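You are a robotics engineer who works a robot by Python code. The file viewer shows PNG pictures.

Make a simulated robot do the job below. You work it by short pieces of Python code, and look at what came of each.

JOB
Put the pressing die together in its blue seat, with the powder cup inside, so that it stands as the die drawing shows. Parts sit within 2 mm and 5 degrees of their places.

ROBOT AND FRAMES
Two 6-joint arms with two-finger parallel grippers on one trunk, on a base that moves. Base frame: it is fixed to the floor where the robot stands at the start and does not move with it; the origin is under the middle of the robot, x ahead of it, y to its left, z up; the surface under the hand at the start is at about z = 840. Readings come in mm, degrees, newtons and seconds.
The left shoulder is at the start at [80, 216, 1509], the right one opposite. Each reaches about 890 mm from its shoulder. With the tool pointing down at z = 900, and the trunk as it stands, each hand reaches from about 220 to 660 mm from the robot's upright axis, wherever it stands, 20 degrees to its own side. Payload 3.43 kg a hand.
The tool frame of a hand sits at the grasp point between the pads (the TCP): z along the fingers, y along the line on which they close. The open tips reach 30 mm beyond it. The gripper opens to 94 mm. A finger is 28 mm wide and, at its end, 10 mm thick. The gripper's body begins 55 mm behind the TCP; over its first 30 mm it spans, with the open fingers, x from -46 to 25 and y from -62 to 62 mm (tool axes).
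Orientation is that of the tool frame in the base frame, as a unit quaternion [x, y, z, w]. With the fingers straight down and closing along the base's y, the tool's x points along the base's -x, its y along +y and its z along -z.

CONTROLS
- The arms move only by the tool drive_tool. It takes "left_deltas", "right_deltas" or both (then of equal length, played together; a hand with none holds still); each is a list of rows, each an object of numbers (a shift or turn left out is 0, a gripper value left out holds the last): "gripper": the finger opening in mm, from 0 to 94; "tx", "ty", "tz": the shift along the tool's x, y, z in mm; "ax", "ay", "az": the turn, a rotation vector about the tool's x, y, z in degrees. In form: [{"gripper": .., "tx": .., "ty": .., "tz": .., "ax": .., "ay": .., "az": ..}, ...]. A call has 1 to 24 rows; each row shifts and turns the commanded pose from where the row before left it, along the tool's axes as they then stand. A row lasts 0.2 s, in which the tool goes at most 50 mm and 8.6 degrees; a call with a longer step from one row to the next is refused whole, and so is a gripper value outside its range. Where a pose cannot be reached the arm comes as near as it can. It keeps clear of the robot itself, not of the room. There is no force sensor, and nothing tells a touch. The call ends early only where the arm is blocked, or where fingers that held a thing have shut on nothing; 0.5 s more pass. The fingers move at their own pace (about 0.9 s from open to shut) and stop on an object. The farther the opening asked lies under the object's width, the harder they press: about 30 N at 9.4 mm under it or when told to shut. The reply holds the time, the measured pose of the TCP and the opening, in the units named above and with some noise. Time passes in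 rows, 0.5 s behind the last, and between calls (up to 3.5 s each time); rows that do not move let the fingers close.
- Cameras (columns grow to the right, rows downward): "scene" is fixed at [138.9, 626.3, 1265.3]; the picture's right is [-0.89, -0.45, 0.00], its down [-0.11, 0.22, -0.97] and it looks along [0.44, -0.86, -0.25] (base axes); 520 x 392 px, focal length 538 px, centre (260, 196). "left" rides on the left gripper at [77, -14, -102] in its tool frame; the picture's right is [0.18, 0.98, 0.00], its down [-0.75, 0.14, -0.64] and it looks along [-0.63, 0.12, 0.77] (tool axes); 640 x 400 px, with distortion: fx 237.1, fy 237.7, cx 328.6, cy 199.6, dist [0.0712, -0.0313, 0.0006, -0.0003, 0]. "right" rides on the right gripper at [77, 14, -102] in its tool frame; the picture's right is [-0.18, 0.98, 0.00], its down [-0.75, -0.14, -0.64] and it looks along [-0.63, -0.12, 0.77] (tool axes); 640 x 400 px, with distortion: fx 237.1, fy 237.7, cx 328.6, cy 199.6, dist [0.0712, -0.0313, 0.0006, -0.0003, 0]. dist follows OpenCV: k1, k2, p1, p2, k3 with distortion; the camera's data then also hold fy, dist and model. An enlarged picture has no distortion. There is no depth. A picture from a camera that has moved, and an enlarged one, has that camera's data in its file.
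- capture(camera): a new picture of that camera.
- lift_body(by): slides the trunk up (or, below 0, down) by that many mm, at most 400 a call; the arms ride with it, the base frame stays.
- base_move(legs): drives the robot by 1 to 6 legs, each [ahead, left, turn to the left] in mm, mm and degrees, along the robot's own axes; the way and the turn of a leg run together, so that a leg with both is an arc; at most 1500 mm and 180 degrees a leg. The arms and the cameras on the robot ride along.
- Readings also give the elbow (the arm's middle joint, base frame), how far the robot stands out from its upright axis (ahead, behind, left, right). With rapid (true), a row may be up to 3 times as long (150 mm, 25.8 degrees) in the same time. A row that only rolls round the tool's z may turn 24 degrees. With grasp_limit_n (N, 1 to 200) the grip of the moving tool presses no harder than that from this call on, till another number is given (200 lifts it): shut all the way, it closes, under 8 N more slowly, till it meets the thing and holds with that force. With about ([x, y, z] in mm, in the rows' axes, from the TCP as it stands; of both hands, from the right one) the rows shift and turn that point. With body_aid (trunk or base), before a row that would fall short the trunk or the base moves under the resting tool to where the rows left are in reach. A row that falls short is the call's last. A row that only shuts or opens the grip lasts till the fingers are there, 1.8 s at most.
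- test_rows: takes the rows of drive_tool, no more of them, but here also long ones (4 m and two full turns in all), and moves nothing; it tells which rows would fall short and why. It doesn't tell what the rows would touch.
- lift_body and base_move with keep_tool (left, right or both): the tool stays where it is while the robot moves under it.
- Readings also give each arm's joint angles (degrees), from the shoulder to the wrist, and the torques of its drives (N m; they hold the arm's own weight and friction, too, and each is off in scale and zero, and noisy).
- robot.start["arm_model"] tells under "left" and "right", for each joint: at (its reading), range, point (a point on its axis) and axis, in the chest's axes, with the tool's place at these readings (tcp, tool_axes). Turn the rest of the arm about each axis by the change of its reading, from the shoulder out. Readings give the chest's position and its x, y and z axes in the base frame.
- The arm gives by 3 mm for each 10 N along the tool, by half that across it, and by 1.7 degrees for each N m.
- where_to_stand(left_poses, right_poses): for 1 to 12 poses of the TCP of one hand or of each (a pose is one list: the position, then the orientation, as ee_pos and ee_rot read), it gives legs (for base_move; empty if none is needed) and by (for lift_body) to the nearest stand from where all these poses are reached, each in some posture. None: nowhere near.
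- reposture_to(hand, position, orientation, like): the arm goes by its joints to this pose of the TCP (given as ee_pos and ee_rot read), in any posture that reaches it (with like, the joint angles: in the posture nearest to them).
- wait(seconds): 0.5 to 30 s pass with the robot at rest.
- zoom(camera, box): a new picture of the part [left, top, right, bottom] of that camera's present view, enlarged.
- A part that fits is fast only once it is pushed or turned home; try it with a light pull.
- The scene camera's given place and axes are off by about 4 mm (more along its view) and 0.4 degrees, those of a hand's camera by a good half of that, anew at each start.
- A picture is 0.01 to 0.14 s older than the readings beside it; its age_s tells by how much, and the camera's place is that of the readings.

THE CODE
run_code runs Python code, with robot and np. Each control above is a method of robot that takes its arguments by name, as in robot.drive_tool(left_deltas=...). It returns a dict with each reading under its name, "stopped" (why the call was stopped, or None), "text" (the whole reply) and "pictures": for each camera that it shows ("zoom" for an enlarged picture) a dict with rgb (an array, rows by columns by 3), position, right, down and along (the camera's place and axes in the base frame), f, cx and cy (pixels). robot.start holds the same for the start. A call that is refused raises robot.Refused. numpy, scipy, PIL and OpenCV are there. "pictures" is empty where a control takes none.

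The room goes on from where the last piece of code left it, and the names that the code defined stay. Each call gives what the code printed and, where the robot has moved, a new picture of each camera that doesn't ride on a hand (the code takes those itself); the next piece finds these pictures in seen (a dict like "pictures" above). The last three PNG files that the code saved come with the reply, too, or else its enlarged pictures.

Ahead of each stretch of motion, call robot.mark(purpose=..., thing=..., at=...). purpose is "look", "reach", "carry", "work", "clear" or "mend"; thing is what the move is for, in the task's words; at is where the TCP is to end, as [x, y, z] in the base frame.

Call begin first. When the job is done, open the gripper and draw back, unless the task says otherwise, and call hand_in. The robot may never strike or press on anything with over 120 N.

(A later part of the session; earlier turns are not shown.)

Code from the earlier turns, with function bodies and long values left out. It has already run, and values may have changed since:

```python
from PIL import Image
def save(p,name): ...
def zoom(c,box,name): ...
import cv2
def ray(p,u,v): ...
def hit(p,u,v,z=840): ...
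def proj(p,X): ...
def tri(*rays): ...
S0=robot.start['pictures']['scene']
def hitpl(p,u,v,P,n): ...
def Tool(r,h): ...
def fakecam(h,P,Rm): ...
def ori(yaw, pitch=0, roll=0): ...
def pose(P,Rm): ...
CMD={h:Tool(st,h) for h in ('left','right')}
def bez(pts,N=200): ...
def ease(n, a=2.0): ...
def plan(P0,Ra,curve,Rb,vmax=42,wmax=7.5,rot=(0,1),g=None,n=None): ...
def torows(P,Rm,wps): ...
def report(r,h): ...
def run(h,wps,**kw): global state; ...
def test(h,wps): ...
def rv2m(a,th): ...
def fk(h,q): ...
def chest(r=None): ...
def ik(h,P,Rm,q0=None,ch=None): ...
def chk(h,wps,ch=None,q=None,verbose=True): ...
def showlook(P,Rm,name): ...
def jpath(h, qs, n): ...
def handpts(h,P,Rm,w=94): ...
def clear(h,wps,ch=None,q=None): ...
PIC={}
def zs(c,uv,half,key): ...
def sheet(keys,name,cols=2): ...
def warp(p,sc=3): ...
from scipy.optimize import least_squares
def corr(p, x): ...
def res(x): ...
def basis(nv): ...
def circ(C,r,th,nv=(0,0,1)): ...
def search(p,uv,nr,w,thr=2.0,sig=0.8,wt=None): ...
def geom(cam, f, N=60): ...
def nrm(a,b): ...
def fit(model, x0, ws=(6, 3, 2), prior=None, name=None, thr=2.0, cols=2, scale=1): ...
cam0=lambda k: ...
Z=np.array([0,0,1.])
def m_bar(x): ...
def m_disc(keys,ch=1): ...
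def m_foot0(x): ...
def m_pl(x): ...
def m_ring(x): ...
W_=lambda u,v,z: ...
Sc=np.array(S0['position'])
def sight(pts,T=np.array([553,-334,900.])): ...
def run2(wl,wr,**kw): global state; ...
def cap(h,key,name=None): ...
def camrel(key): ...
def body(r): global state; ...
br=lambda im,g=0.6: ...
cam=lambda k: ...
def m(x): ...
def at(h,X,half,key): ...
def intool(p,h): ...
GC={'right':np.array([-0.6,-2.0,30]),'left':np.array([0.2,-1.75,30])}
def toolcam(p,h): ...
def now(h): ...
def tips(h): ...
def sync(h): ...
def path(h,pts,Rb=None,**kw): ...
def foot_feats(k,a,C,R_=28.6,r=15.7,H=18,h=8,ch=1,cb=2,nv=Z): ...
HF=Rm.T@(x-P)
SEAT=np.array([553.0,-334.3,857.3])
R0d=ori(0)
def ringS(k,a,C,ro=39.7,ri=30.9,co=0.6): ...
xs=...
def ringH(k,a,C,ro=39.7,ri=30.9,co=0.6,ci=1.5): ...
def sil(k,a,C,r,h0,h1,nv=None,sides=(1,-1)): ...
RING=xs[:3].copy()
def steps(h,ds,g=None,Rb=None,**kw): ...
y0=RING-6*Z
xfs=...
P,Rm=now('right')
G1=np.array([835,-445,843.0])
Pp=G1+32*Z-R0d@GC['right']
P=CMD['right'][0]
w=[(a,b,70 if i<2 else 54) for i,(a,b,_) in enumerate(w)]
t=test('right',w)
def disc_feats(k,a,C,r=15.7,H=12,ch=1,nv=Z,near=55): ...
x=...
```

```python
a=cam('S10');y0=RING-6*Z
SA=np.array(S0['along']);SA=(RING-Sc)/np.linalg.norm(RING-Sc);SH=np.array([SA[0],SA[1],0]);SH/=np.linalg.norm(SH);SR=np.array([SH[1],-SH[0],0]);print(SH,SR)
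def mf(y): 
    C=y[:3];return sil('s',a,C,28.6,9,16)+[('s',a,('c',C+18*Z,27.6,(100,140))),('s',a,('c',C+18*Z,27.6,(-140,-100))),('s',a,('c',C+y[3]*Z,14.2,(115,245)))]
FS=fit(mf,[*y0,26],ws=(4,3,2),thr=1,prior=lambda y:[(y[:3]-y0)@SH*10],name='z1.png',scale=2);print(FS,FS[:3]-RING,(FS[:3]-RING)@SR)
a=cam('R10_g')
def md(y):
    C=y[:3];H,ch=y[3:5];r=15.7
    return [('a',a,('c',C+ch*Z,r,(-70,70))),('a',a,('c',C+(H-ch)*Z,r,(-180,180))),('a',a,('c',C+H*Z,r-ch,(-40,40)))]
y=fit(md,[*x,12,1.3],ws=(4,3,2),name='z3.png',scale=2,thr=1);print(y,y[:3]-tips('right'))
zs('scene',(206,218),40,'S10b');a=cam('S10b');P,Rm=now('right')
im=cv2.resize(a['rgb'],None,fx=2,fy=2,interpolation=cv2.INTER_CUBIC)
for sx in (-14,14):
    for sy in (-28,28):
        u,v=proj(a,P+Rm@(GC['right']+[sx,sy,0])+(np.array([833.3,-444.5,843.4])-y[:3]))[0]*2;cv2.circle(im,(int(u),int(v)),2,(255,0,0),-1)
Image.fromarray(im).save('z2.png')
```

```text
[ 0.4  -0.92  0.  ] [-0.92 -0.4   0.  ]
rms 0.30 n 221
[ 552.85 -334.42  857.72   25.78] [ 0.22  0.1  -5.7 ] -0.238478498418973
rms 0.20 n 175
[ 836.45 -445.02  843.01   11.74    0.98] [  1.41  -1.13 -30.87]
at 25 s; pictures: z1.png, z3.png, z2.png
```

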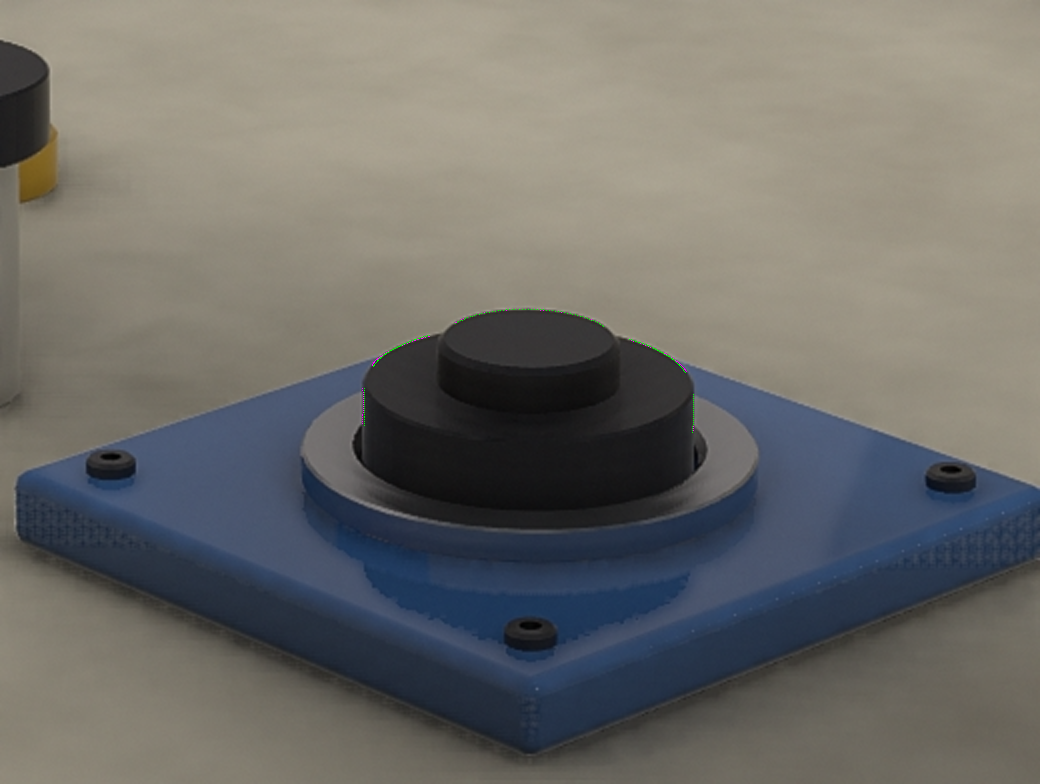

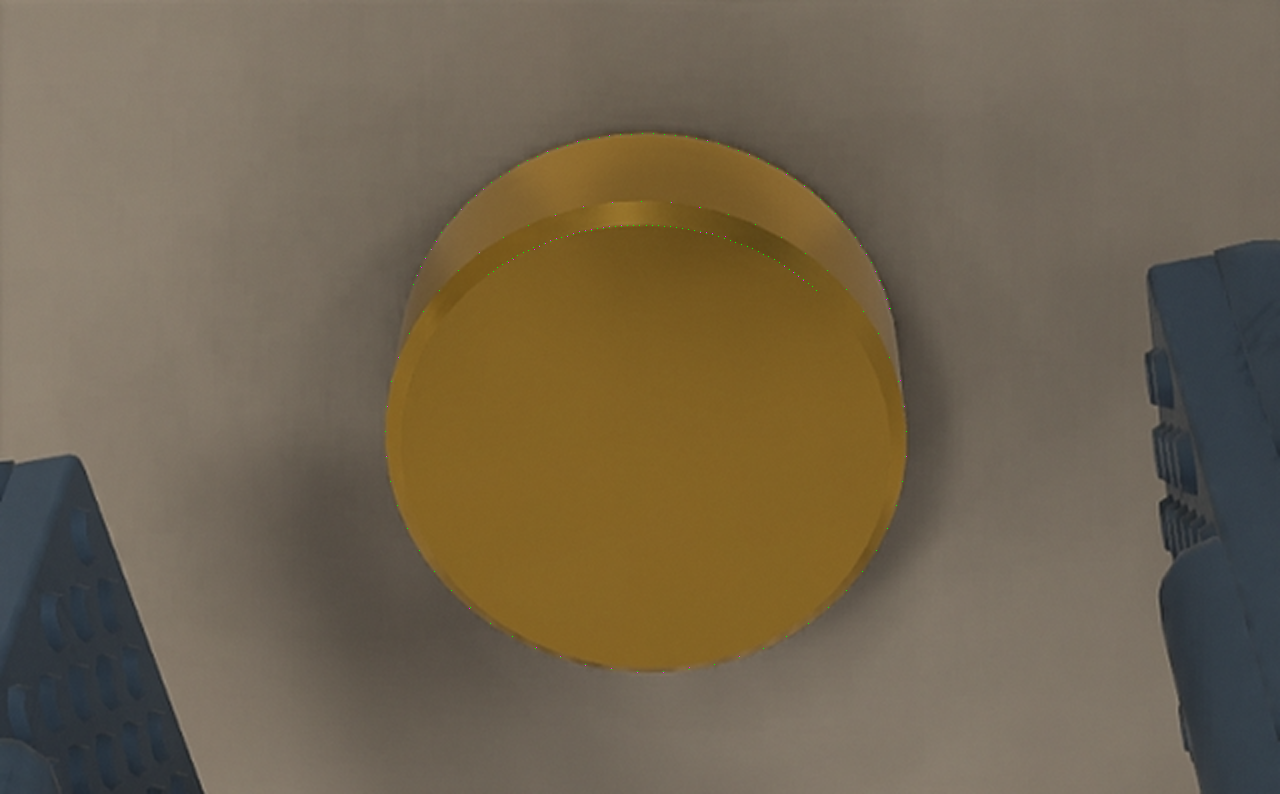

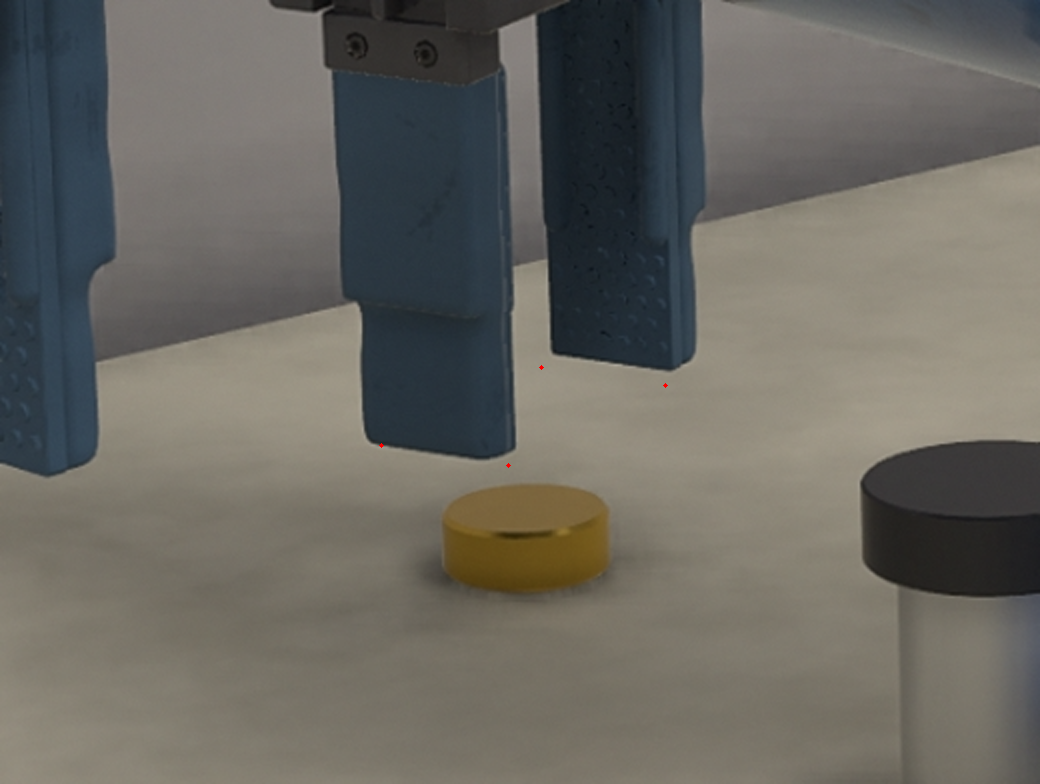

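```python
P,Rm=CMD['right'];Q=P+[2.0,-1.3,-30.3]
w=path('right',[Q+15*Z,Q],vmax=12,g=(54,46))
run('right',w+[(Q,Rm,0)],grasp_limit_n=15)
P,Rm=now('right');print(P)
at('right',P+Rm@[-0.6,-2,26],54,'R11_g');zs('scene',(206,222),40,'S11')
def disc_feats(k,a,C,r=15.9,H=12,ch=1,nv=Z,near=55):
    return [(k,a,('c',C+ch*nv,r,(-near,near),nv)),(k,a,('c',C+(H-ch)*nv,r,(-near,near),nv)),(k,a,('c',C+(H-ch)*nv,r,(180-near,180+near),nv))]
x=fit(lambda x:disc_feats('a',cam('R11_g'),x[:3])[::2],P+Rm@[-0.8,-1.7,32.5],ws=(14,6,3,2),thr=1)
x=fit(lambda x:disc_feats('a',cam('R11_g'),x[:3]),x,ws=(3,2),name='z3.png',scale=2,thr=1);print(x,Rm.T@(x-P))
Image.fromarray(cv2.resize(PIC['S11']['rgb'],None,fx=2,fy=2,interpolation=cv2.INTER_CUBIC)).save('z1.png')
```

```text
t 27.6 stopped None right [ 837.  -442.9  874.4] cmd [ 836.4 -444.3  874.7] rot err [0.   0.34 0.23] w 30.9
  joints [1.7, 41.0, 0.0, 39.2, -0.1, -80.5, -2.0] torq [-0.02, 20.85, 0.77, 6.16, -0.04, 0.06, -0.02] elbow [531.3, -436.3, 1171.0] chest [185.7, -210.2, 1419.0]
[ 835.96 -443.02  874.39]
rms 0.32 n 120
rms 0.30 n 179
[ 837.54 -444.76  840.6 ] [-1.75 -1.76 33.79]
at 28 s; pictures: scene, z3.png, z1.png
```

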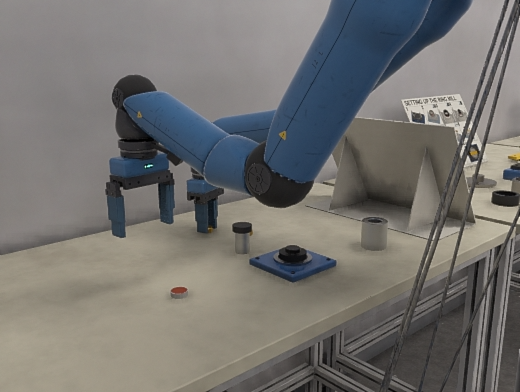

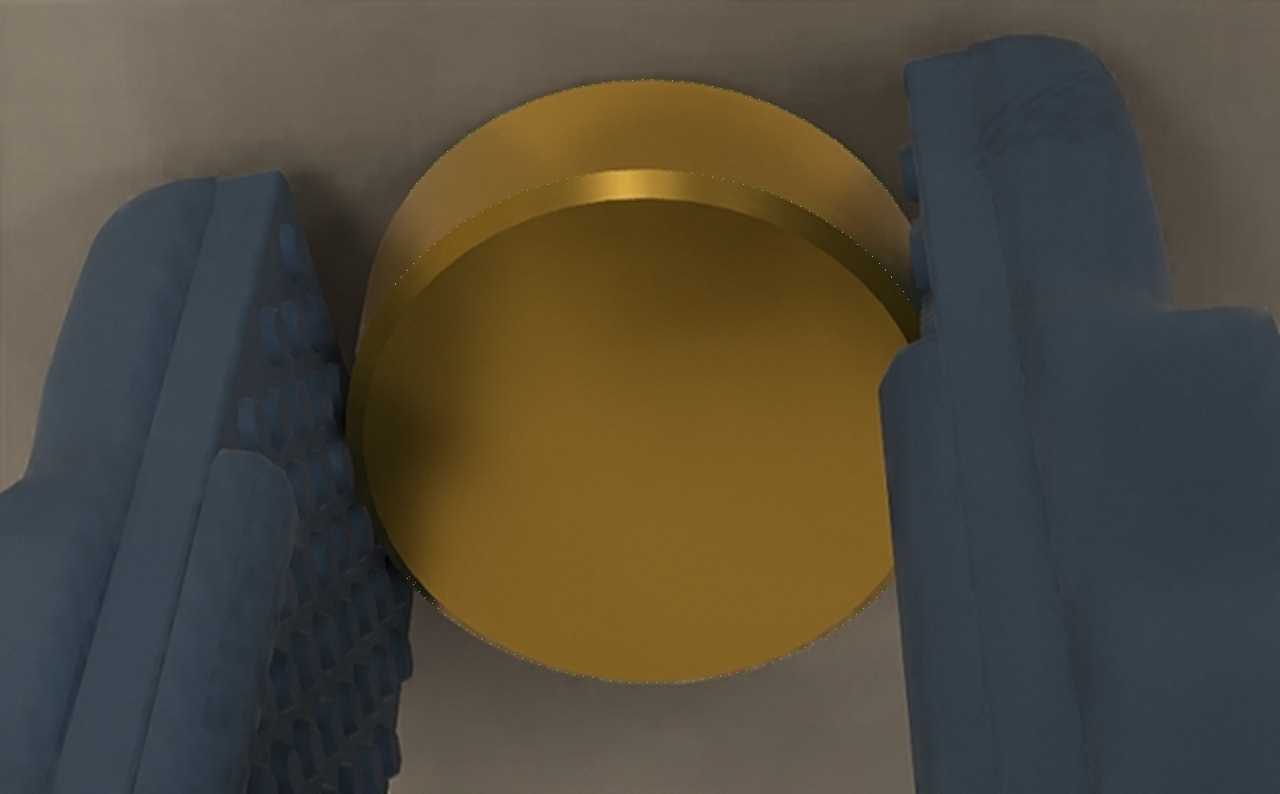

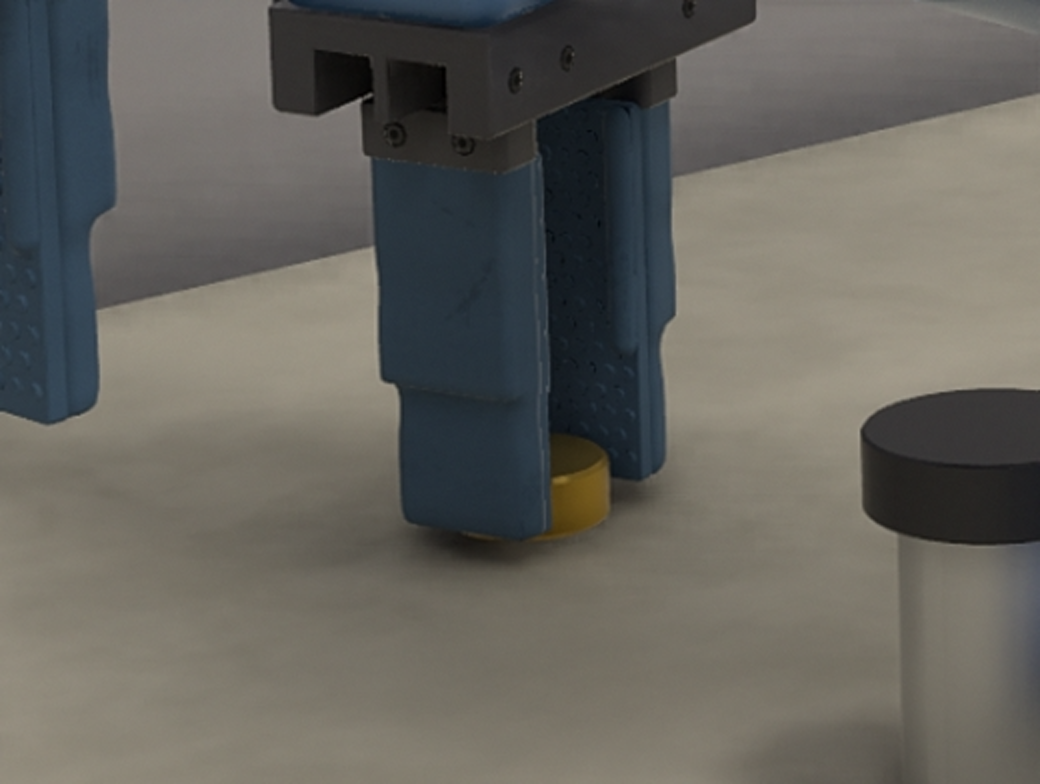

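```python
HG=np.array([-1.4,-1.75,33.3])
Ph=np.array([555.2,-335.2,889.2])-R0d@HG;P=CMD['right'][0]
w=path('right',[P+70*Z,[700,-470,965],Ph+[30,-35,35],Ph+[0,0,28],Ph],R0d,vmax=38)
clear('right',w);t=test('right',w)
if 'every row' in t['text']:
    robot.mark(purpose='carry',thing='anvil',at=[float(a) for a in Ph-6*Z])
    run('right',w)
    P,Rm=now('right');print(P)
    at('right',P+Rm@[2,-2,36],62,'R12');zs('scene',(292,248),40,'S12')
    x=fit(lambda x:disc_feats('a',cam('R12'),x[:3],15.8),P+Rm@HG,ws=(6,3,2),name='z3.png',scale=2,thr=1);print(x,Rm.T@(x-P))
    Image.fromarray(br(cv2.resize(PIC['S12']['rgb'],None,fx=2,fy=2,interpolation=cv2.INTER_CUBIC))).save('z1.png')
```

```text
[ 835. -444.  884.] [  2.  40.  43.  -0. -83.  -2.] e0.0 m32 hand 365 arm 294 elb [ 525. -434. 1164.] low 854
[ 823. -446.  907.] [  2.  35.  55.  -0. -91.  -2.] e0.0 m24 hand 350 arm 283 elb [ 505. -434. 1145.] low 877
[ 794. -445.  927.] [  2.  29.  69.  -0. -99.  -2.] e0.0 m16 hand 333 arm 270 elb [ 474. -433. 1121.] low 897
[ 761. -440.  939.] [   2.   23.   81.   -0. -104.   -2.] e0.0 m11 hand 322 arm 260 elb [ 444. -431. 1102.] low 909
[ 727. -432.  946.] [   1.   18.   90.    0. -108.   -1.] e0.0 m7 hand 315 arm 252 elb [ 414. -428. 1087.] low 916
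[ 693. -421.  951.] [  -1.   13.   98.    0. -111.    1.] e0.0 m4 hand 312 arm 246 elb [ 384. -424. 1075.] low 921
[ 661. -407.  953.] [  -3.    8.  105.    0. -113.    3.] e0.0 m2 hand 313 arm 242 elb [ 355. -421. 1066.] low 923
[ 629. -391.  953.] [  -5.    4.  111.    0. -115.    5.] e0.0 m0 hand 317 arm 240 elb [ 326. -420. 1060.] low 923
[ 599. -372.  951.] [  -9.   -0.  115.    0. -115.    9.] e0.0 m0 hand 325 arm 239 elb [ 299. -420. 1057.] low 921
[ 572. -350.  944.] [ -14.   -4.  118.    0. -114.   14.] e0.0 m1 hand 337 arm 237 elb [ 275. -423. 1055.] low 914
[ 555. -335.  931.] [ -17.   -7.  118.    0. -111.   17.] e0.0 m4 hand 349 arm 235 elb [ 260. -427. 1055.] low 901
[ 554. -333.  922.] [ -18.   -7.  117.    0. -110.   18.] e0.0 m5 hand 353 arm 235 elb [ 257. -428. 1055.] low 892
12 rows
every row is in reach
t 30.6 stopped None right [ 552.4 -335.   921.6] cmd [ 553.8  -333.45  922.5 ] rot err [0.   0.11 0.23] w 30.9
  joints [-17.7, -7.3, 0.0, 117.1, -0.1, -109.9, 17.4] torq [-0.05, 7.63, 0.23, 6.83, -0.03, 0.0, -0.01] elbow [257.1, -428.3, 1052.5] chest [185.9, -210.3, 1419.0]
[ 552.3  -335.21  922.07]
rms 0.35 n 180
[ 553.29 -336.83  889.71] [-1.01 -1.55 32.37]
at 31 s; pictures: scene, z3.png, z1.png
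```

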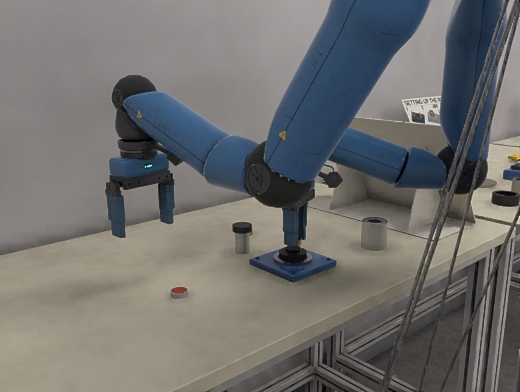

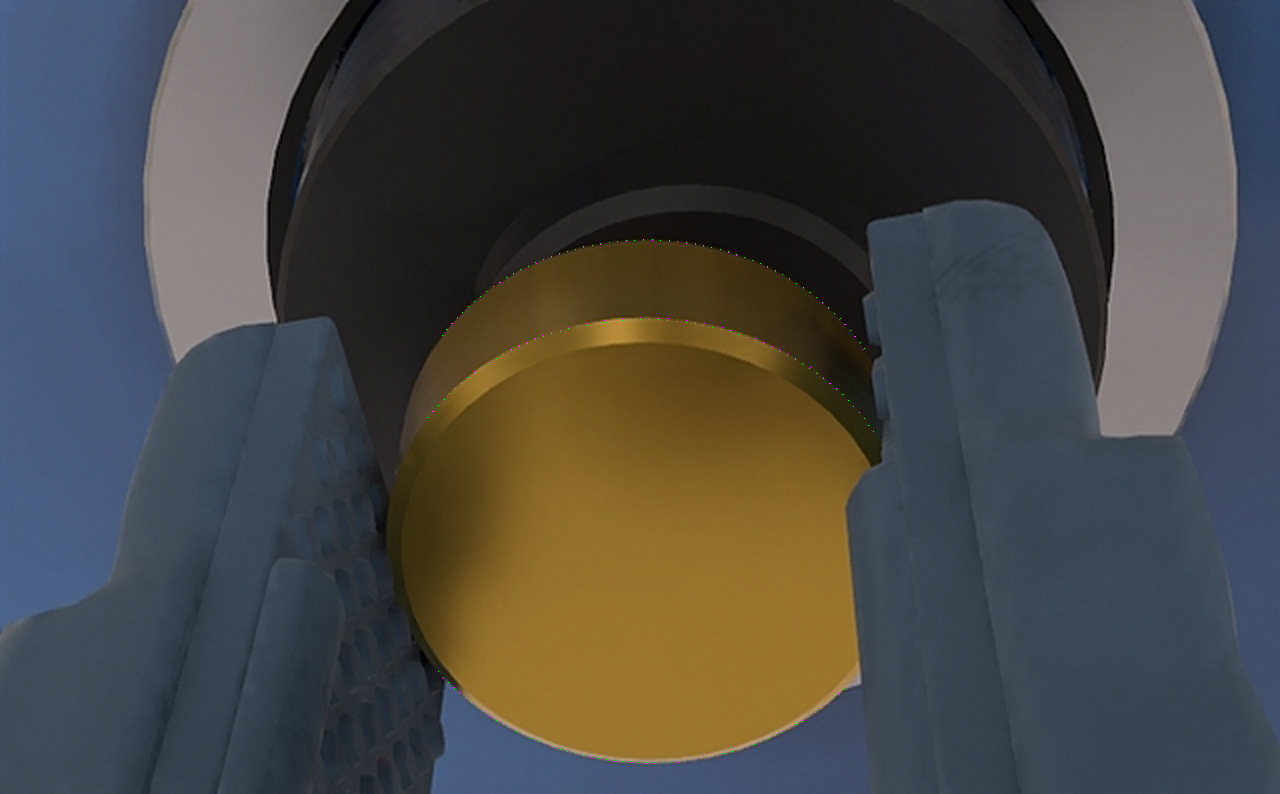

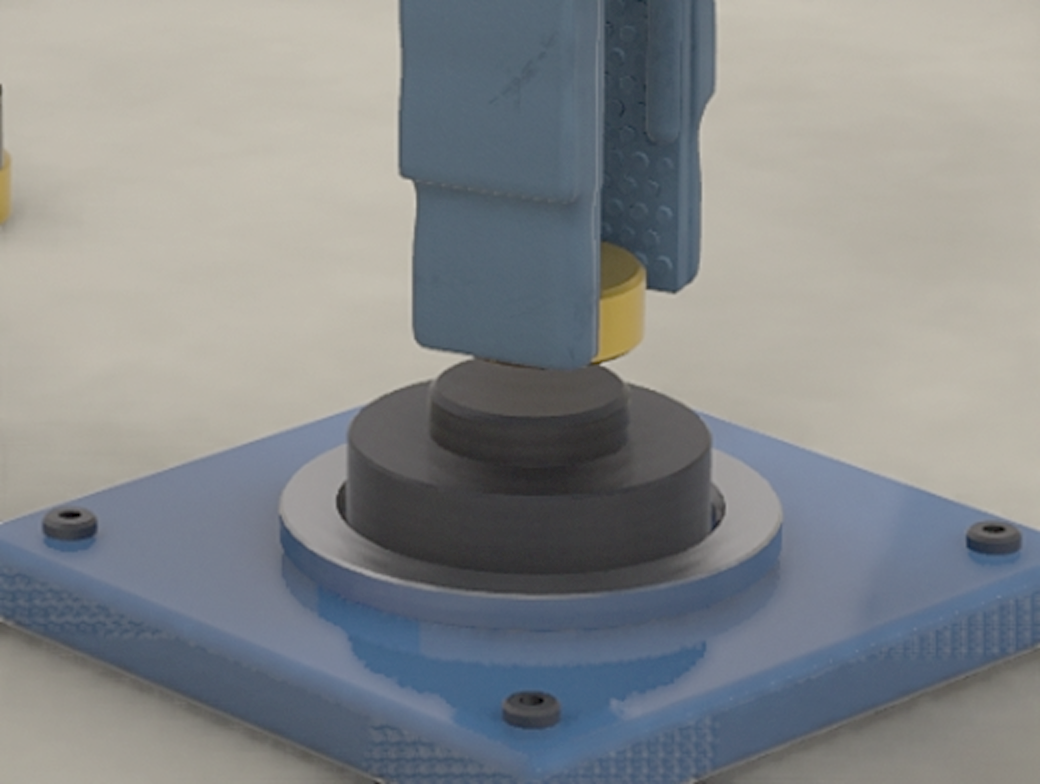

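```python
a=cam('S10b');g0=np.array([833.3,-444.5,843.4])
y=fit(lambda y:sil('s',a,y[:3],y[3],3,10)+[('s',a,('c',y[:3]+y[4]*Z,y[3]-1,(110,250))),('s',a,('c',y[:3]+Z,y[3],(-70,70)))],[*g0,15.8,12],ws=(4,2,1.5),prior=lambda y:[(y[:3]-g0)@SH*10]);print('anvil in scene',y)
at('right',P+Rm@[4,-2,42],80,'R12b')
RA=15.8
def footH(k,a,C,R_=28.6,r=15.7):
    return [(k,a,('c',C+17*Z,R_,(-75,75))),(k,a,('c',C+24.3*Z,r,(-55,55)))]
ah=cam('R12b');ah2=cam('R12');as_=cam('S12')
Fh=fit(lambda y:footH('a',ah,y[:3])[:1]+[('a',ah,('c',np.array([y[3],y[4],y[2]+6]),30.86,(-85,70)))],[555,-335,857.3,555,-335],ws=(3,2,1.5),thr=1,name='z2.png',scale=2);print(Fh)
Image.fromarray(br(cv2.resize(ah['rgb'],None,fx=2,fy=2,interpolation=cv2.INTER_CUBIC),0.5)).save('z1.png')
```

```text
rms 0.23 n 161
anvil in scene [ 833.27 -444.51  842.73   15.53   12.78]
rms 0.18 n 120
[ 556.27 -334.71  854.64  555.25 -334.63]
at 31 s; pictures: z2.png, z1.png
```

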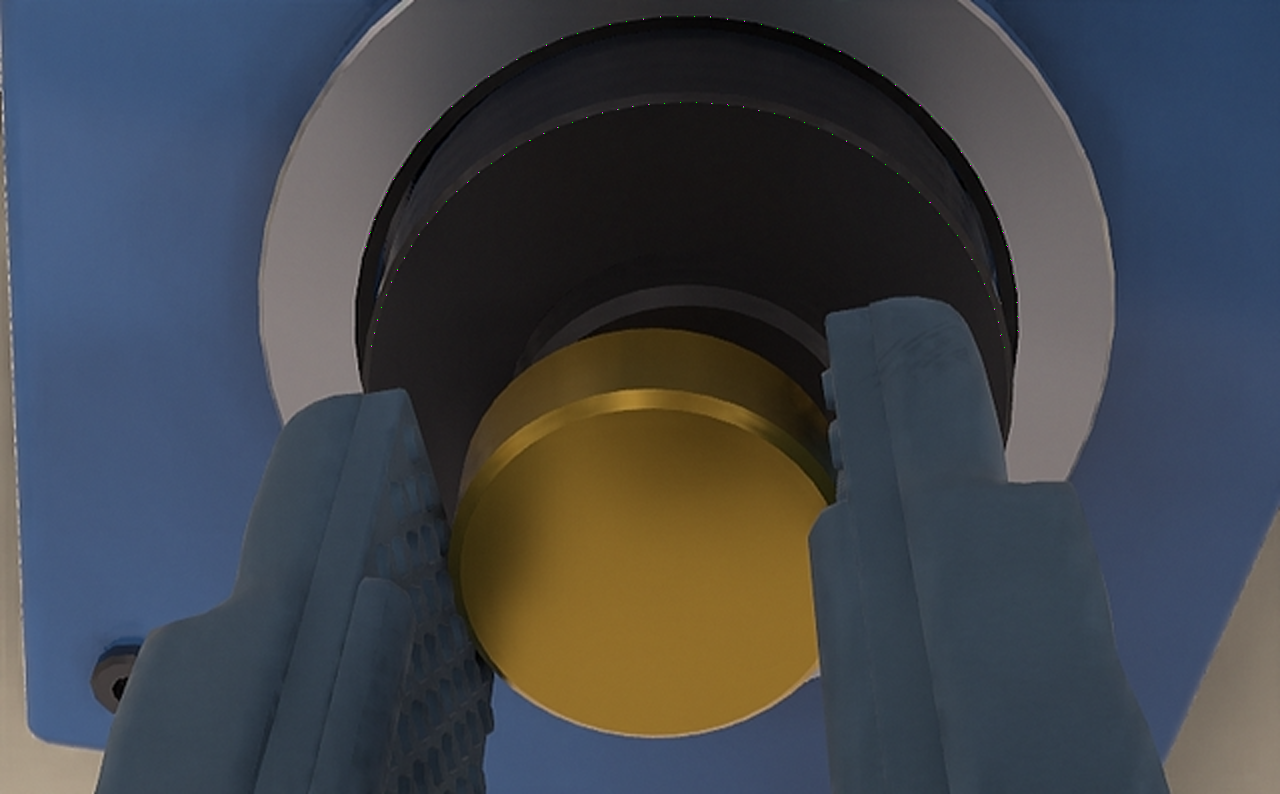

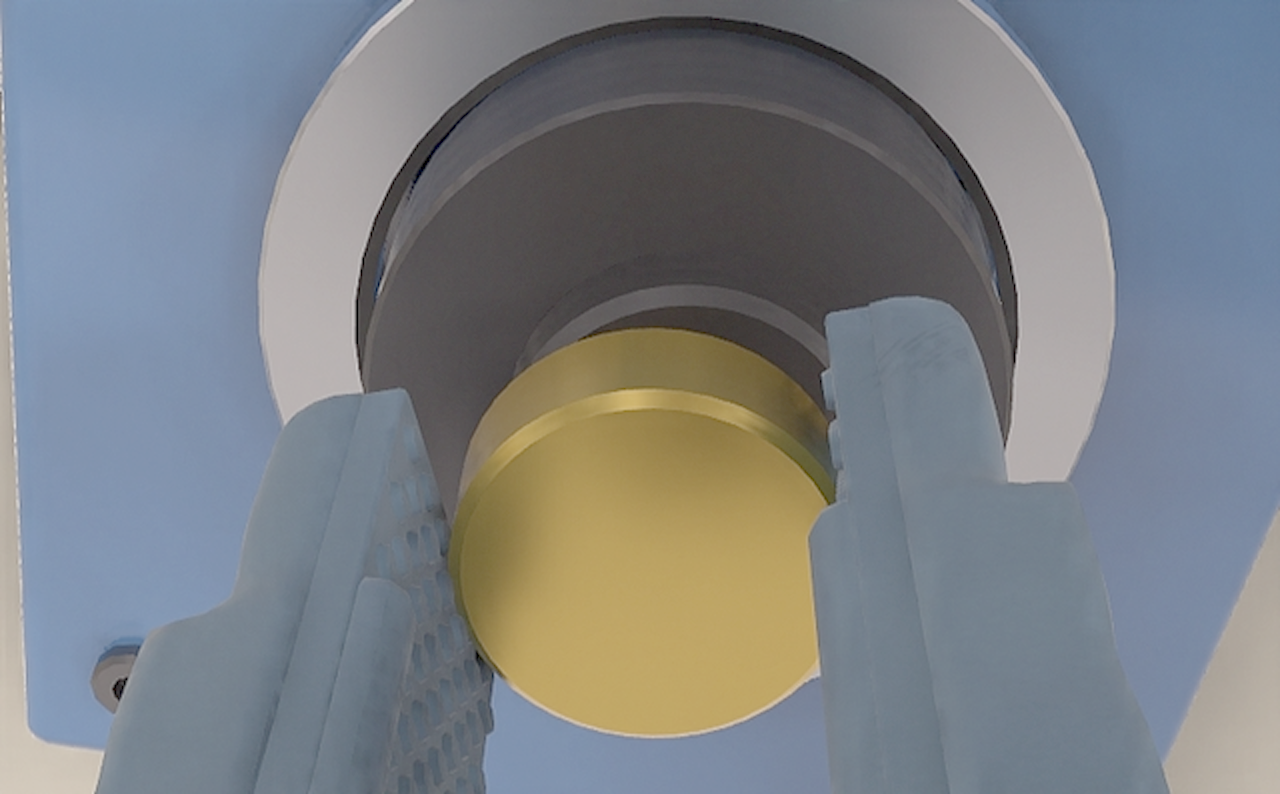

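```python
def fit(model,x0,ws=(6,3,2),prior=None,name=None,thr=0.7,cols=2,scale=2,gam=0.7):
    x=np.array(x0,float)
    for w in ws:
        E=[]
        for it in model(x):
            k,c,f=it[:3];wt=None
            if len(it)>3 and it[3] is not None: wt=np.ones(3)*it[3]/1.73 if np.isscalar(it[3]) else it[3]
            a,b=geom(c,f);nr=nrm(a,b);e,ok=search(c,a,nr,w,thr,wt=wt);E.append((e,nr,ok))
        def parts(x): return [(((geom(it[1],it[2])[0]-e)*nr).sum(1))[ok] for it,(e,nr,ok) in zip(model(x),E)]
        sg=max(0.25,(w/4)**2)
        def res(x):
            r=np.concatenate(parts(x));r=np.sign(r)*np.sqrt(sg*np.log1p(r*r/sg))
            return np.r_[r,prior(x) if prior else []]
        s=least_squares(res,x);x=s.x
    ims={}
    for i,it in enumerate(model(x)):
        k,c,f=it[:3]
        im=ims.setdefault(k,br(cv2.resize(np.asarray(c['rgb']),None,fx=scale,fy=scale,interpolation=cv2.INTER_CUBIC),gam))
        if len(ws):
            e,nr,ok=E[i]
            for u,v in e[ok]*scale: im[int(v),int(u)]=(255,0,255)
        for u,v in geom(c,f)[0]*scale:
            if 0<=u<im.shape[1] and 0<=v<im.shape[0]: im[int(v),int(u)]=(0,255,0)
    if name:
        for k,im in ims.items(): Image.fromarray(im).save(name+'_'+k+'.png')
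    if len(ws): print('resid',' '.join('%.2f/%.2f(%d)'%(np.median(r),np.median(np.abs(r)),len(r)) if len(r) else '-' for r in parts(x)))
    return x
F0=FS[:3].copy()
def baseH(k,a,F,ro_xy,cf=0.7,cb=1.5,rb=15.7,hb=26,boss=True):
    Cr=F+np.array([ro_xy[0],ro_xy[1],5.7])
    L=[(k,a,('c',F+18*Z,28.65-cf,(-85,70)),-1),(k,a,('c',F+(18-cf)*Z,28.65,(-45,45)),1),(k,a,('c',Cr,30.86,(-85,70)),-1),(k,a,('c',Cr-0.5*Z,39.7,(-100,-70)),[1,0,0]),(k,a,('c',Cr-0.5*Z,39.7,(70,100)),[1,0,0])]
    if boss: L+=[(k,a,('c',F+(hb-cb)*Z,rb,(-45,45)),1),(k,a,('c',F+hb*Z,rb-cb,(-35,35)),-1)]
    return L
YEL=np.array([0.5,0.2,-0.85])
def mj(y):
    F=y[:3];d=y[3:6];r,H,ch=y[6:9];C=F+26*Z+d;Cs=F0+26*Z+d
    return baseH('a',ah,F,y[9:11],y[11],y[12],y[13])+[('a',ah,('c',C+ch*Z,r,(-60,45)),YEL),('a',ah,('c',C+(H-ch)*Z,r,(-50,50))),('a',ah,('c',C+H*Z,r-ch,(-45,45))),('a',ah,('c',C+(H-ch)*Z,r,(130,235)),YEL),
      ('s',as_,('s',Cs,r,(2,8),None,1)),('s',as_,('c',Cs+ch*Z,r,(40,80))),('s',as_,('c',Cs+H*Z,r-ch,(100,140)))]
y0=[555,-334.7,856.5,-1.9,-2.1,7,15.65,12,1,-0.2,0,0.7,1.5,15.7]
y=fit(mj,y0,ws=(5,3,2,1.5),name='j',prior=lambda y:[(y[13]-15.7)*3]);print('F',y[:3],'d',y[3:6],y[6:])
```

```text
resid 0.00/0.12(60) -0.00/0.09(60) -0.11/0.14(60) 0.05/0.11(60) 0.06/0.26(60) 0.00/0.04(60) -0.01/0.04(60) -0.14/0.16(60) 0.10/0.11(60) 0.02/0.08(60) 0.01/0.05(60) -0.32/0.32(20) 0.36/0.40(60) 0.12/0.12(60)
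F [ 554.96 -334.45  855.7 ] d [-1.06 -2.53  6.96] [15.92 11.95  1.    0.06 -0.13  0.61  1.21 15.82]
at 31 s; pictures: j_a.png, j_s.png
```

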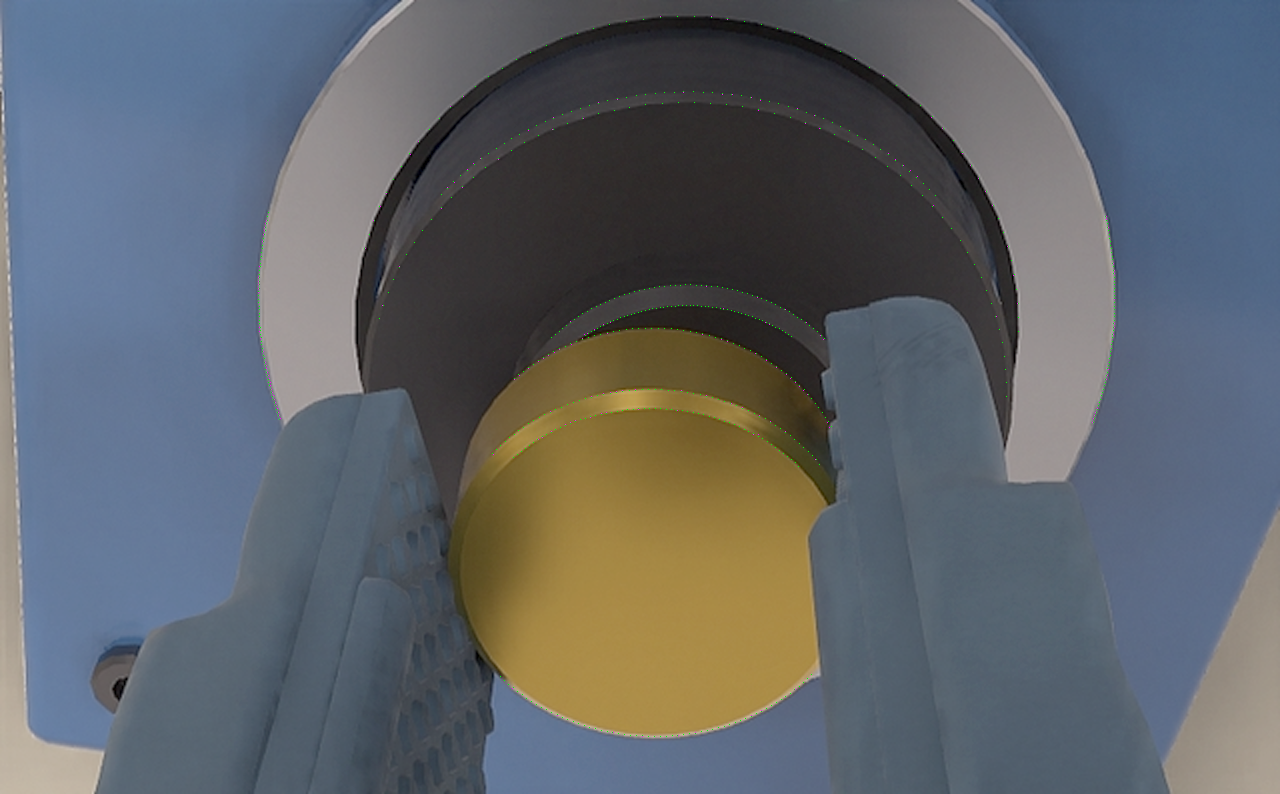

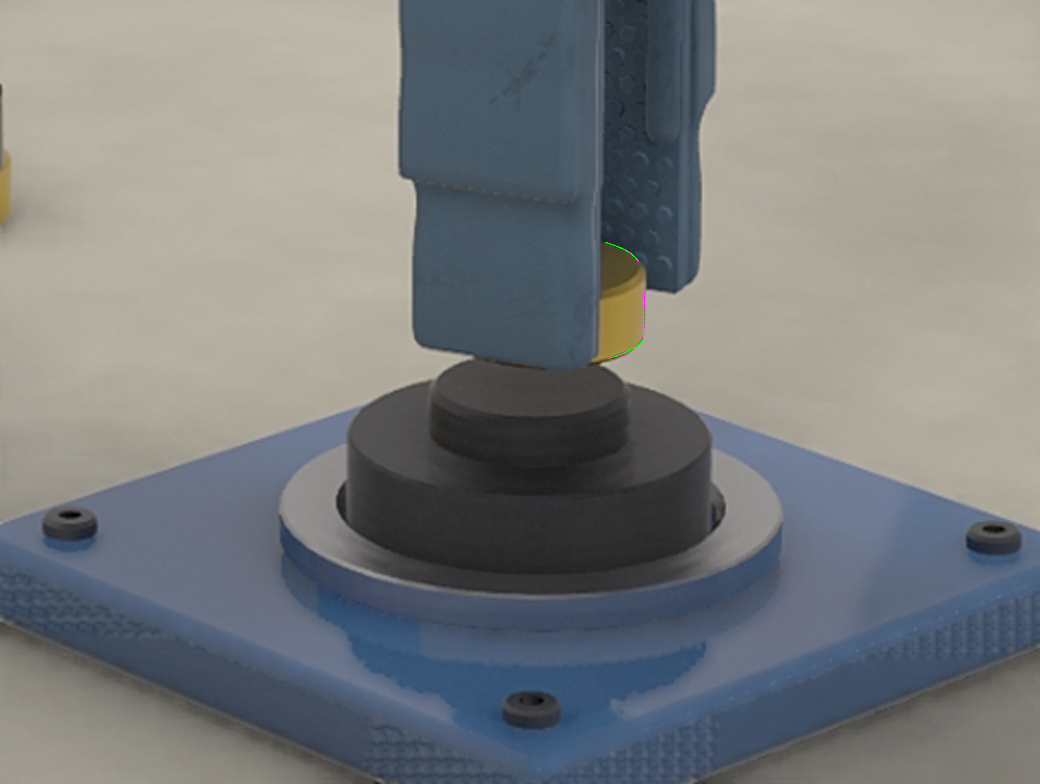

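```python
RXY=y[9:11].copy();GEO=dict(cf=0.6,cb=1.2,rb=15.83)
def anvilH(k,a,C,r=15.87,H=12,ch=1):
    return [(k,a,('c',C+ch*Z,r,(-60,45)),YEL),(k,a,('c',C+(H-ch)*Z,r,(-50,50))),(k,a,('c',C+H*Z,r-ch,(-45,45))),(k,a,('c',C+(H-ch)*Z,r,(130,235)),YEL)]
def anvilS(k,a,C,r=15.87,H=12,ch=1):
    return [(k,a,('s',C,r,(2,8),None,1)),(k,a,('c',C+ch*Z,r,(40,80))),(k,a,('c',C+H*Z,r-ch,(100,140)))]
P,Rm=now('right');HG=Rm.T@(y[:3]+26*Z+y[3:6]-P);print(HG)
def meas1(d0,tag):
    P,Rm=now('right');at('right',P+Rm@[4,-2,42],80,'R'+tag);zs('scene',(292,248),40,'S'+tag)
    ah=cam('R'+tag);as_=cam('S'+tag);d0=np.array(d0,float)
    def mj(y): return baseH('a',ah,y[:3],RXY,**GEO,boss=False)+anvilH('a',ah,y[:3]+26*Z+y[3:6])+anvilS('s',as_,F0+26*Z+y[3:6])
    y=fit(mj,[*(P+Rm@HG-26*Z-d0),*d0],ws=(7,4,2,1.5),name='j');print('F',y[:3],'d',y[3:],'in tool',Rm.T@(y[:3]+26*Z+y[3:6]-P));return y
steps('right',[(0.6,1.4,-2.2),(0.5,1.1,-2.2),(0,0,-1.3)])
y=meas1([0,0,1.3],'13')
```

```text
[-1.63 -1.71 33.42]
t 31.7 stopped None right [ 554.  -331.6  915. ] cmd [ 554.9  -330.95  916.8 ] rot err [0.   0.11 0.23] w 30.9
  joints [-18.2, -7.1, 0.0, 115.9, -0.1, -108.8, 17.8] torq [-0.52, 7.35, 0.43, 6.5, -0.04, 0.06, 0.0] elbow [260.8, -429.3, 1053.1] chest [185.9, -210.3, 1419.0]
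resid -0.02/0.14(58) 0.06/0.13(60) -0.14/0.16(60) -0.07/0.11(60) -0.08/0.17(60) -0.19/0.19(60) 0.21/0.21(60) 0.10/0.12(60) 0.28/0.28(60) -0.34/0.34(20) 0.31/0.31(60) 0.08/0.11(60)
F [ 555.1  -334.38  855.48] d [0.44 0.44 1.75] in tool [-1.55 -1.7  33.44]
at 32 s; pictures: scene, j_a.png, j_s.png
```

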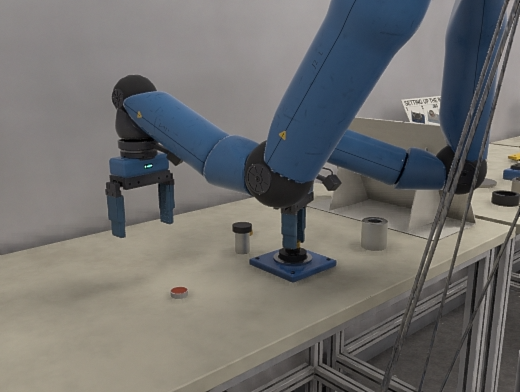

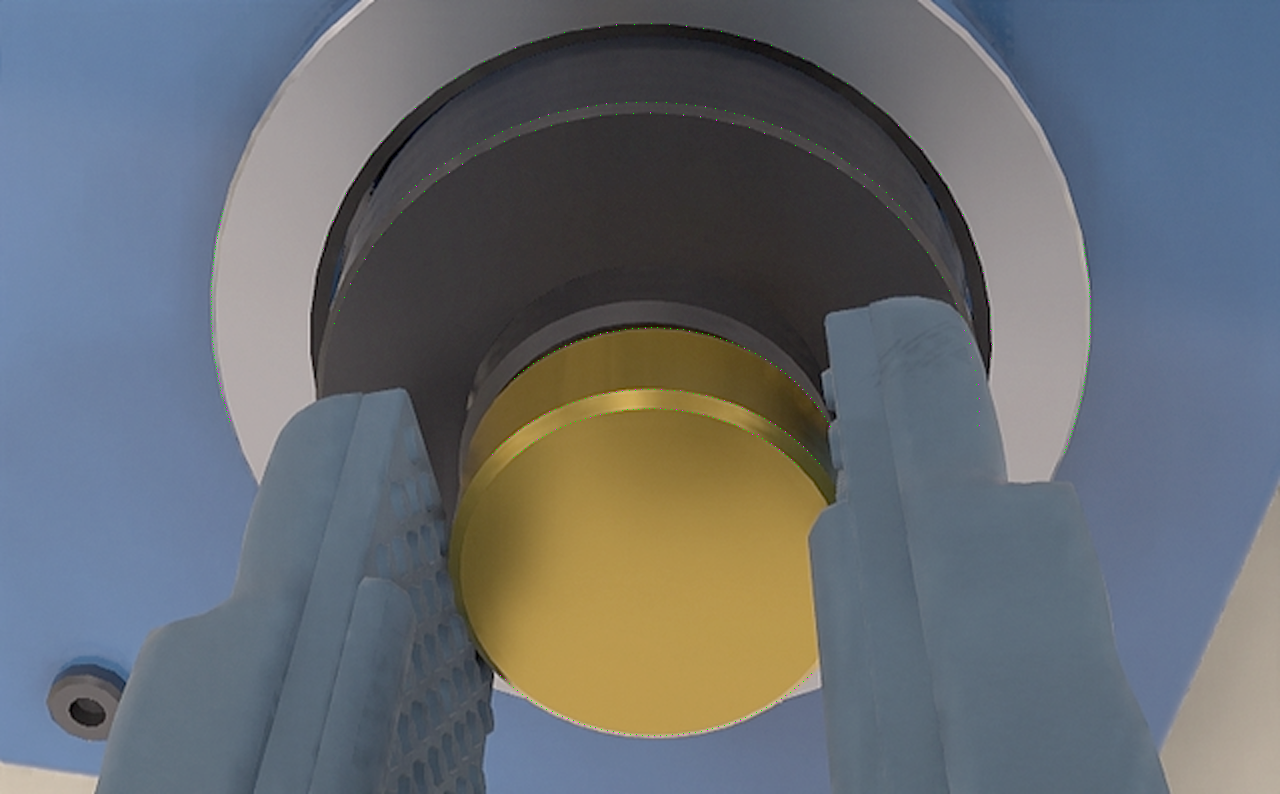

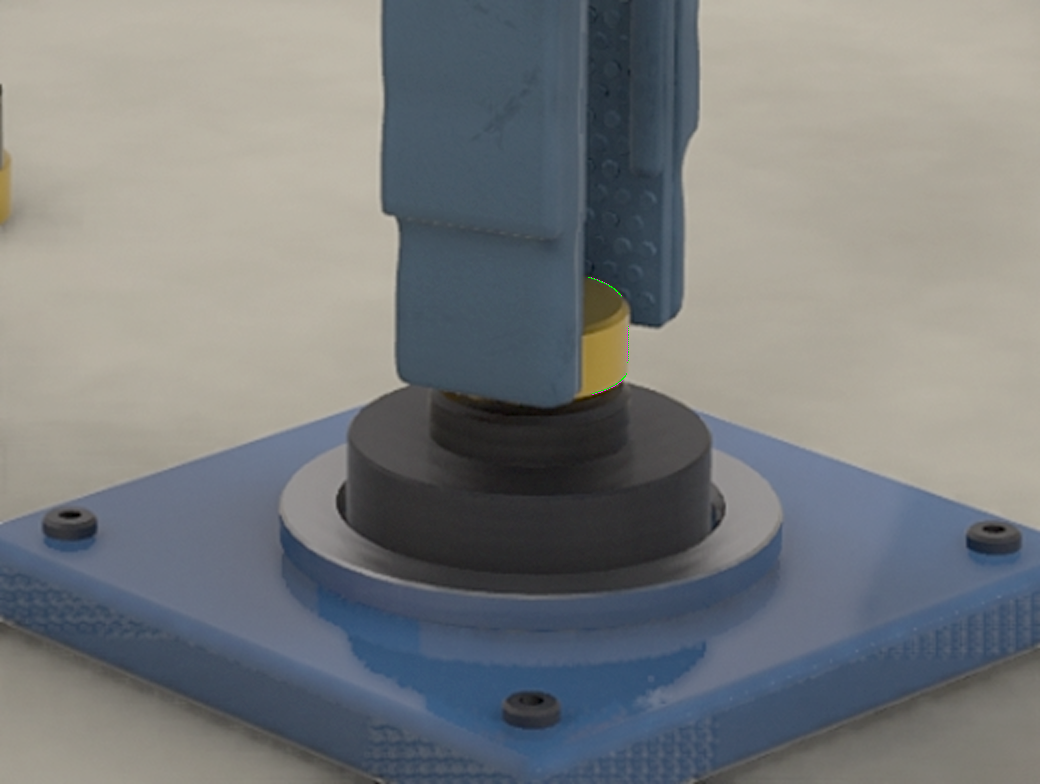

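```python
def footS(k,a,C): return sil(k,a,C,28.65,9,16)+[(k,a,('c',C+18*Z,28.05,(100,135))),(k,a,('c',C+18*Z,28.05,(-135,-100)))]
for k in ('S10','S12','S13'):
    a=cam(k);print(k,a['f'],a['cx'],a['cy'])
    f=fit(lambda y:footS('s',a,y),F0,ws=(3,2,1.5),prior=lambda y:[(y-F0)@SH*10]);print(f,(f-F0)@SR)
    b=fit(lambda y:sil('s',a,f+y[0]*SR,y[1],20,24.5),[0,15.8],ws=(3,2,1.5),thr=0.4);print('boss',b)
a=cam('S13')
Image.fromarray(br(cv2.resize(a['rgb'][130:250,190:350],None,fx=7,fy=7,interpolation=cv2.INTER_CUBIC),0.55)).save('z1.png')
b=fit(lambda y:sil('s',a,f,y[0],30,37,sides=(1,)),[15.8],ws=(3,2,1.5));print('anvil right edge',b)
```

```text
S10 3182.1 70.9 -134.9
resid 0.14/0.15(20) -0.39/0.41(20) 0.03/0.05(60) -0.10/0.15(60)
[ 552.86 -334.41  857.45] -0.013657821304870872
resid 0.03/0.06(20) -0.07/0.09(20)
boss [-0.01 15.69]
S12 3500.3 52.0 -142.0
resid 0.20/0.22(20) -0.32/0.33(20) 0.02/0.07(60) -0.12/0.21(60)
[ 552.86 -334.4   857.48] -0.01103175801385341
resid -0.07/0.17(20) -0.01/0.16(20)
boss [-0.14 15.5 ]
S13 3500.3 52.0 -142.0
resid 0.21/0.22(20) -0.31/0.31(20) 0.03/0.07(60) -0.11/0.21(60)
[ 552.85 -334.41  857.48] -0.009800947584607141
resid -0.02/0.20(20) -0.01/0.14(20)
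boss [-0.13 15.49]
resid -0.01/0.02(20)
anvil right edge [15.18]
at 32 s; pictures: z1.png
```

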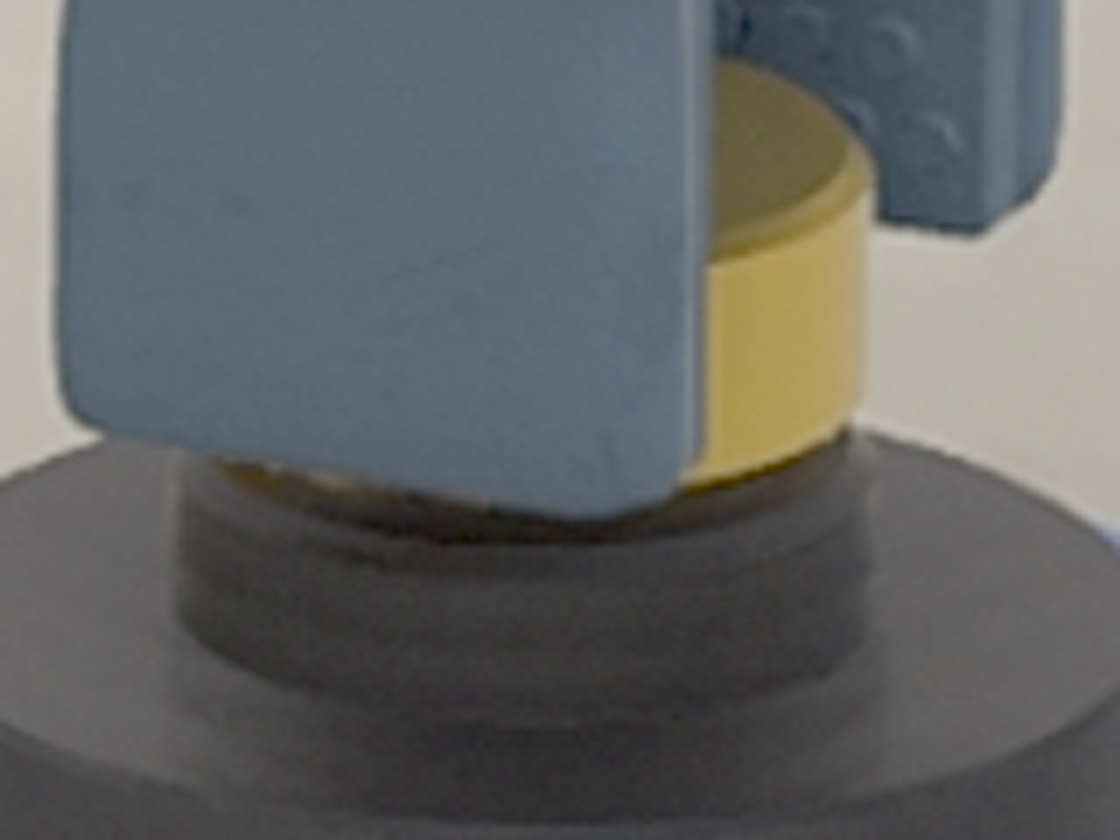

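```python
F0=f.copy()
steps('right',[(-0.3,-0.45,-1.0),(0,0,-1.5)])
def anvilS(k,a,C,r=15.87,H=12,ch=1):
    return [(k,a,('s',C,r-0.3,(2,8),None,1)),(k,a,('c',C+ch*Z,r,(35,60))),(k,a,('c',C+H*Z,r-ch,(110,140)))]
y=meas1([0.1,0.1,0],'14')
```

```text
t 32.3 stopped None right [ 552.9 -331.7  912.8] cmd [ 554.6 -331.4  914.3] rot err [0.   0.11 0.23] w 30.9
  joints [-18.1, -7.3, 0.0, 115.7, -0.1, -108.5, 17.8] torq [-0.22, 7.04, 0.69, 6.09, -0.06, 0.04, -0.07] elbow [254.5, -426.0, 1055.6] chest [185.6, -210.2, 1419.1]
resid -0.02/0.10(58) 0.07/0.09(60) -0.07/0.13(60) 0.01/0.12(60) 0.17/0.27(60) -0.31/0.31(60) 0.13/0.14(60) -0.01/0.10(60) -0.10/0.11(60) 0.29/0.29(20) 0.08/0.08(60) 0.10/0.10(60)
F [ 554.01 -334.41  856.7 ] d [-0.23  0.05 -0.24] in tool [-1.48 -1.71 33.27]
at 32 s; pictures: scene, j_a.png, j_s.png
```

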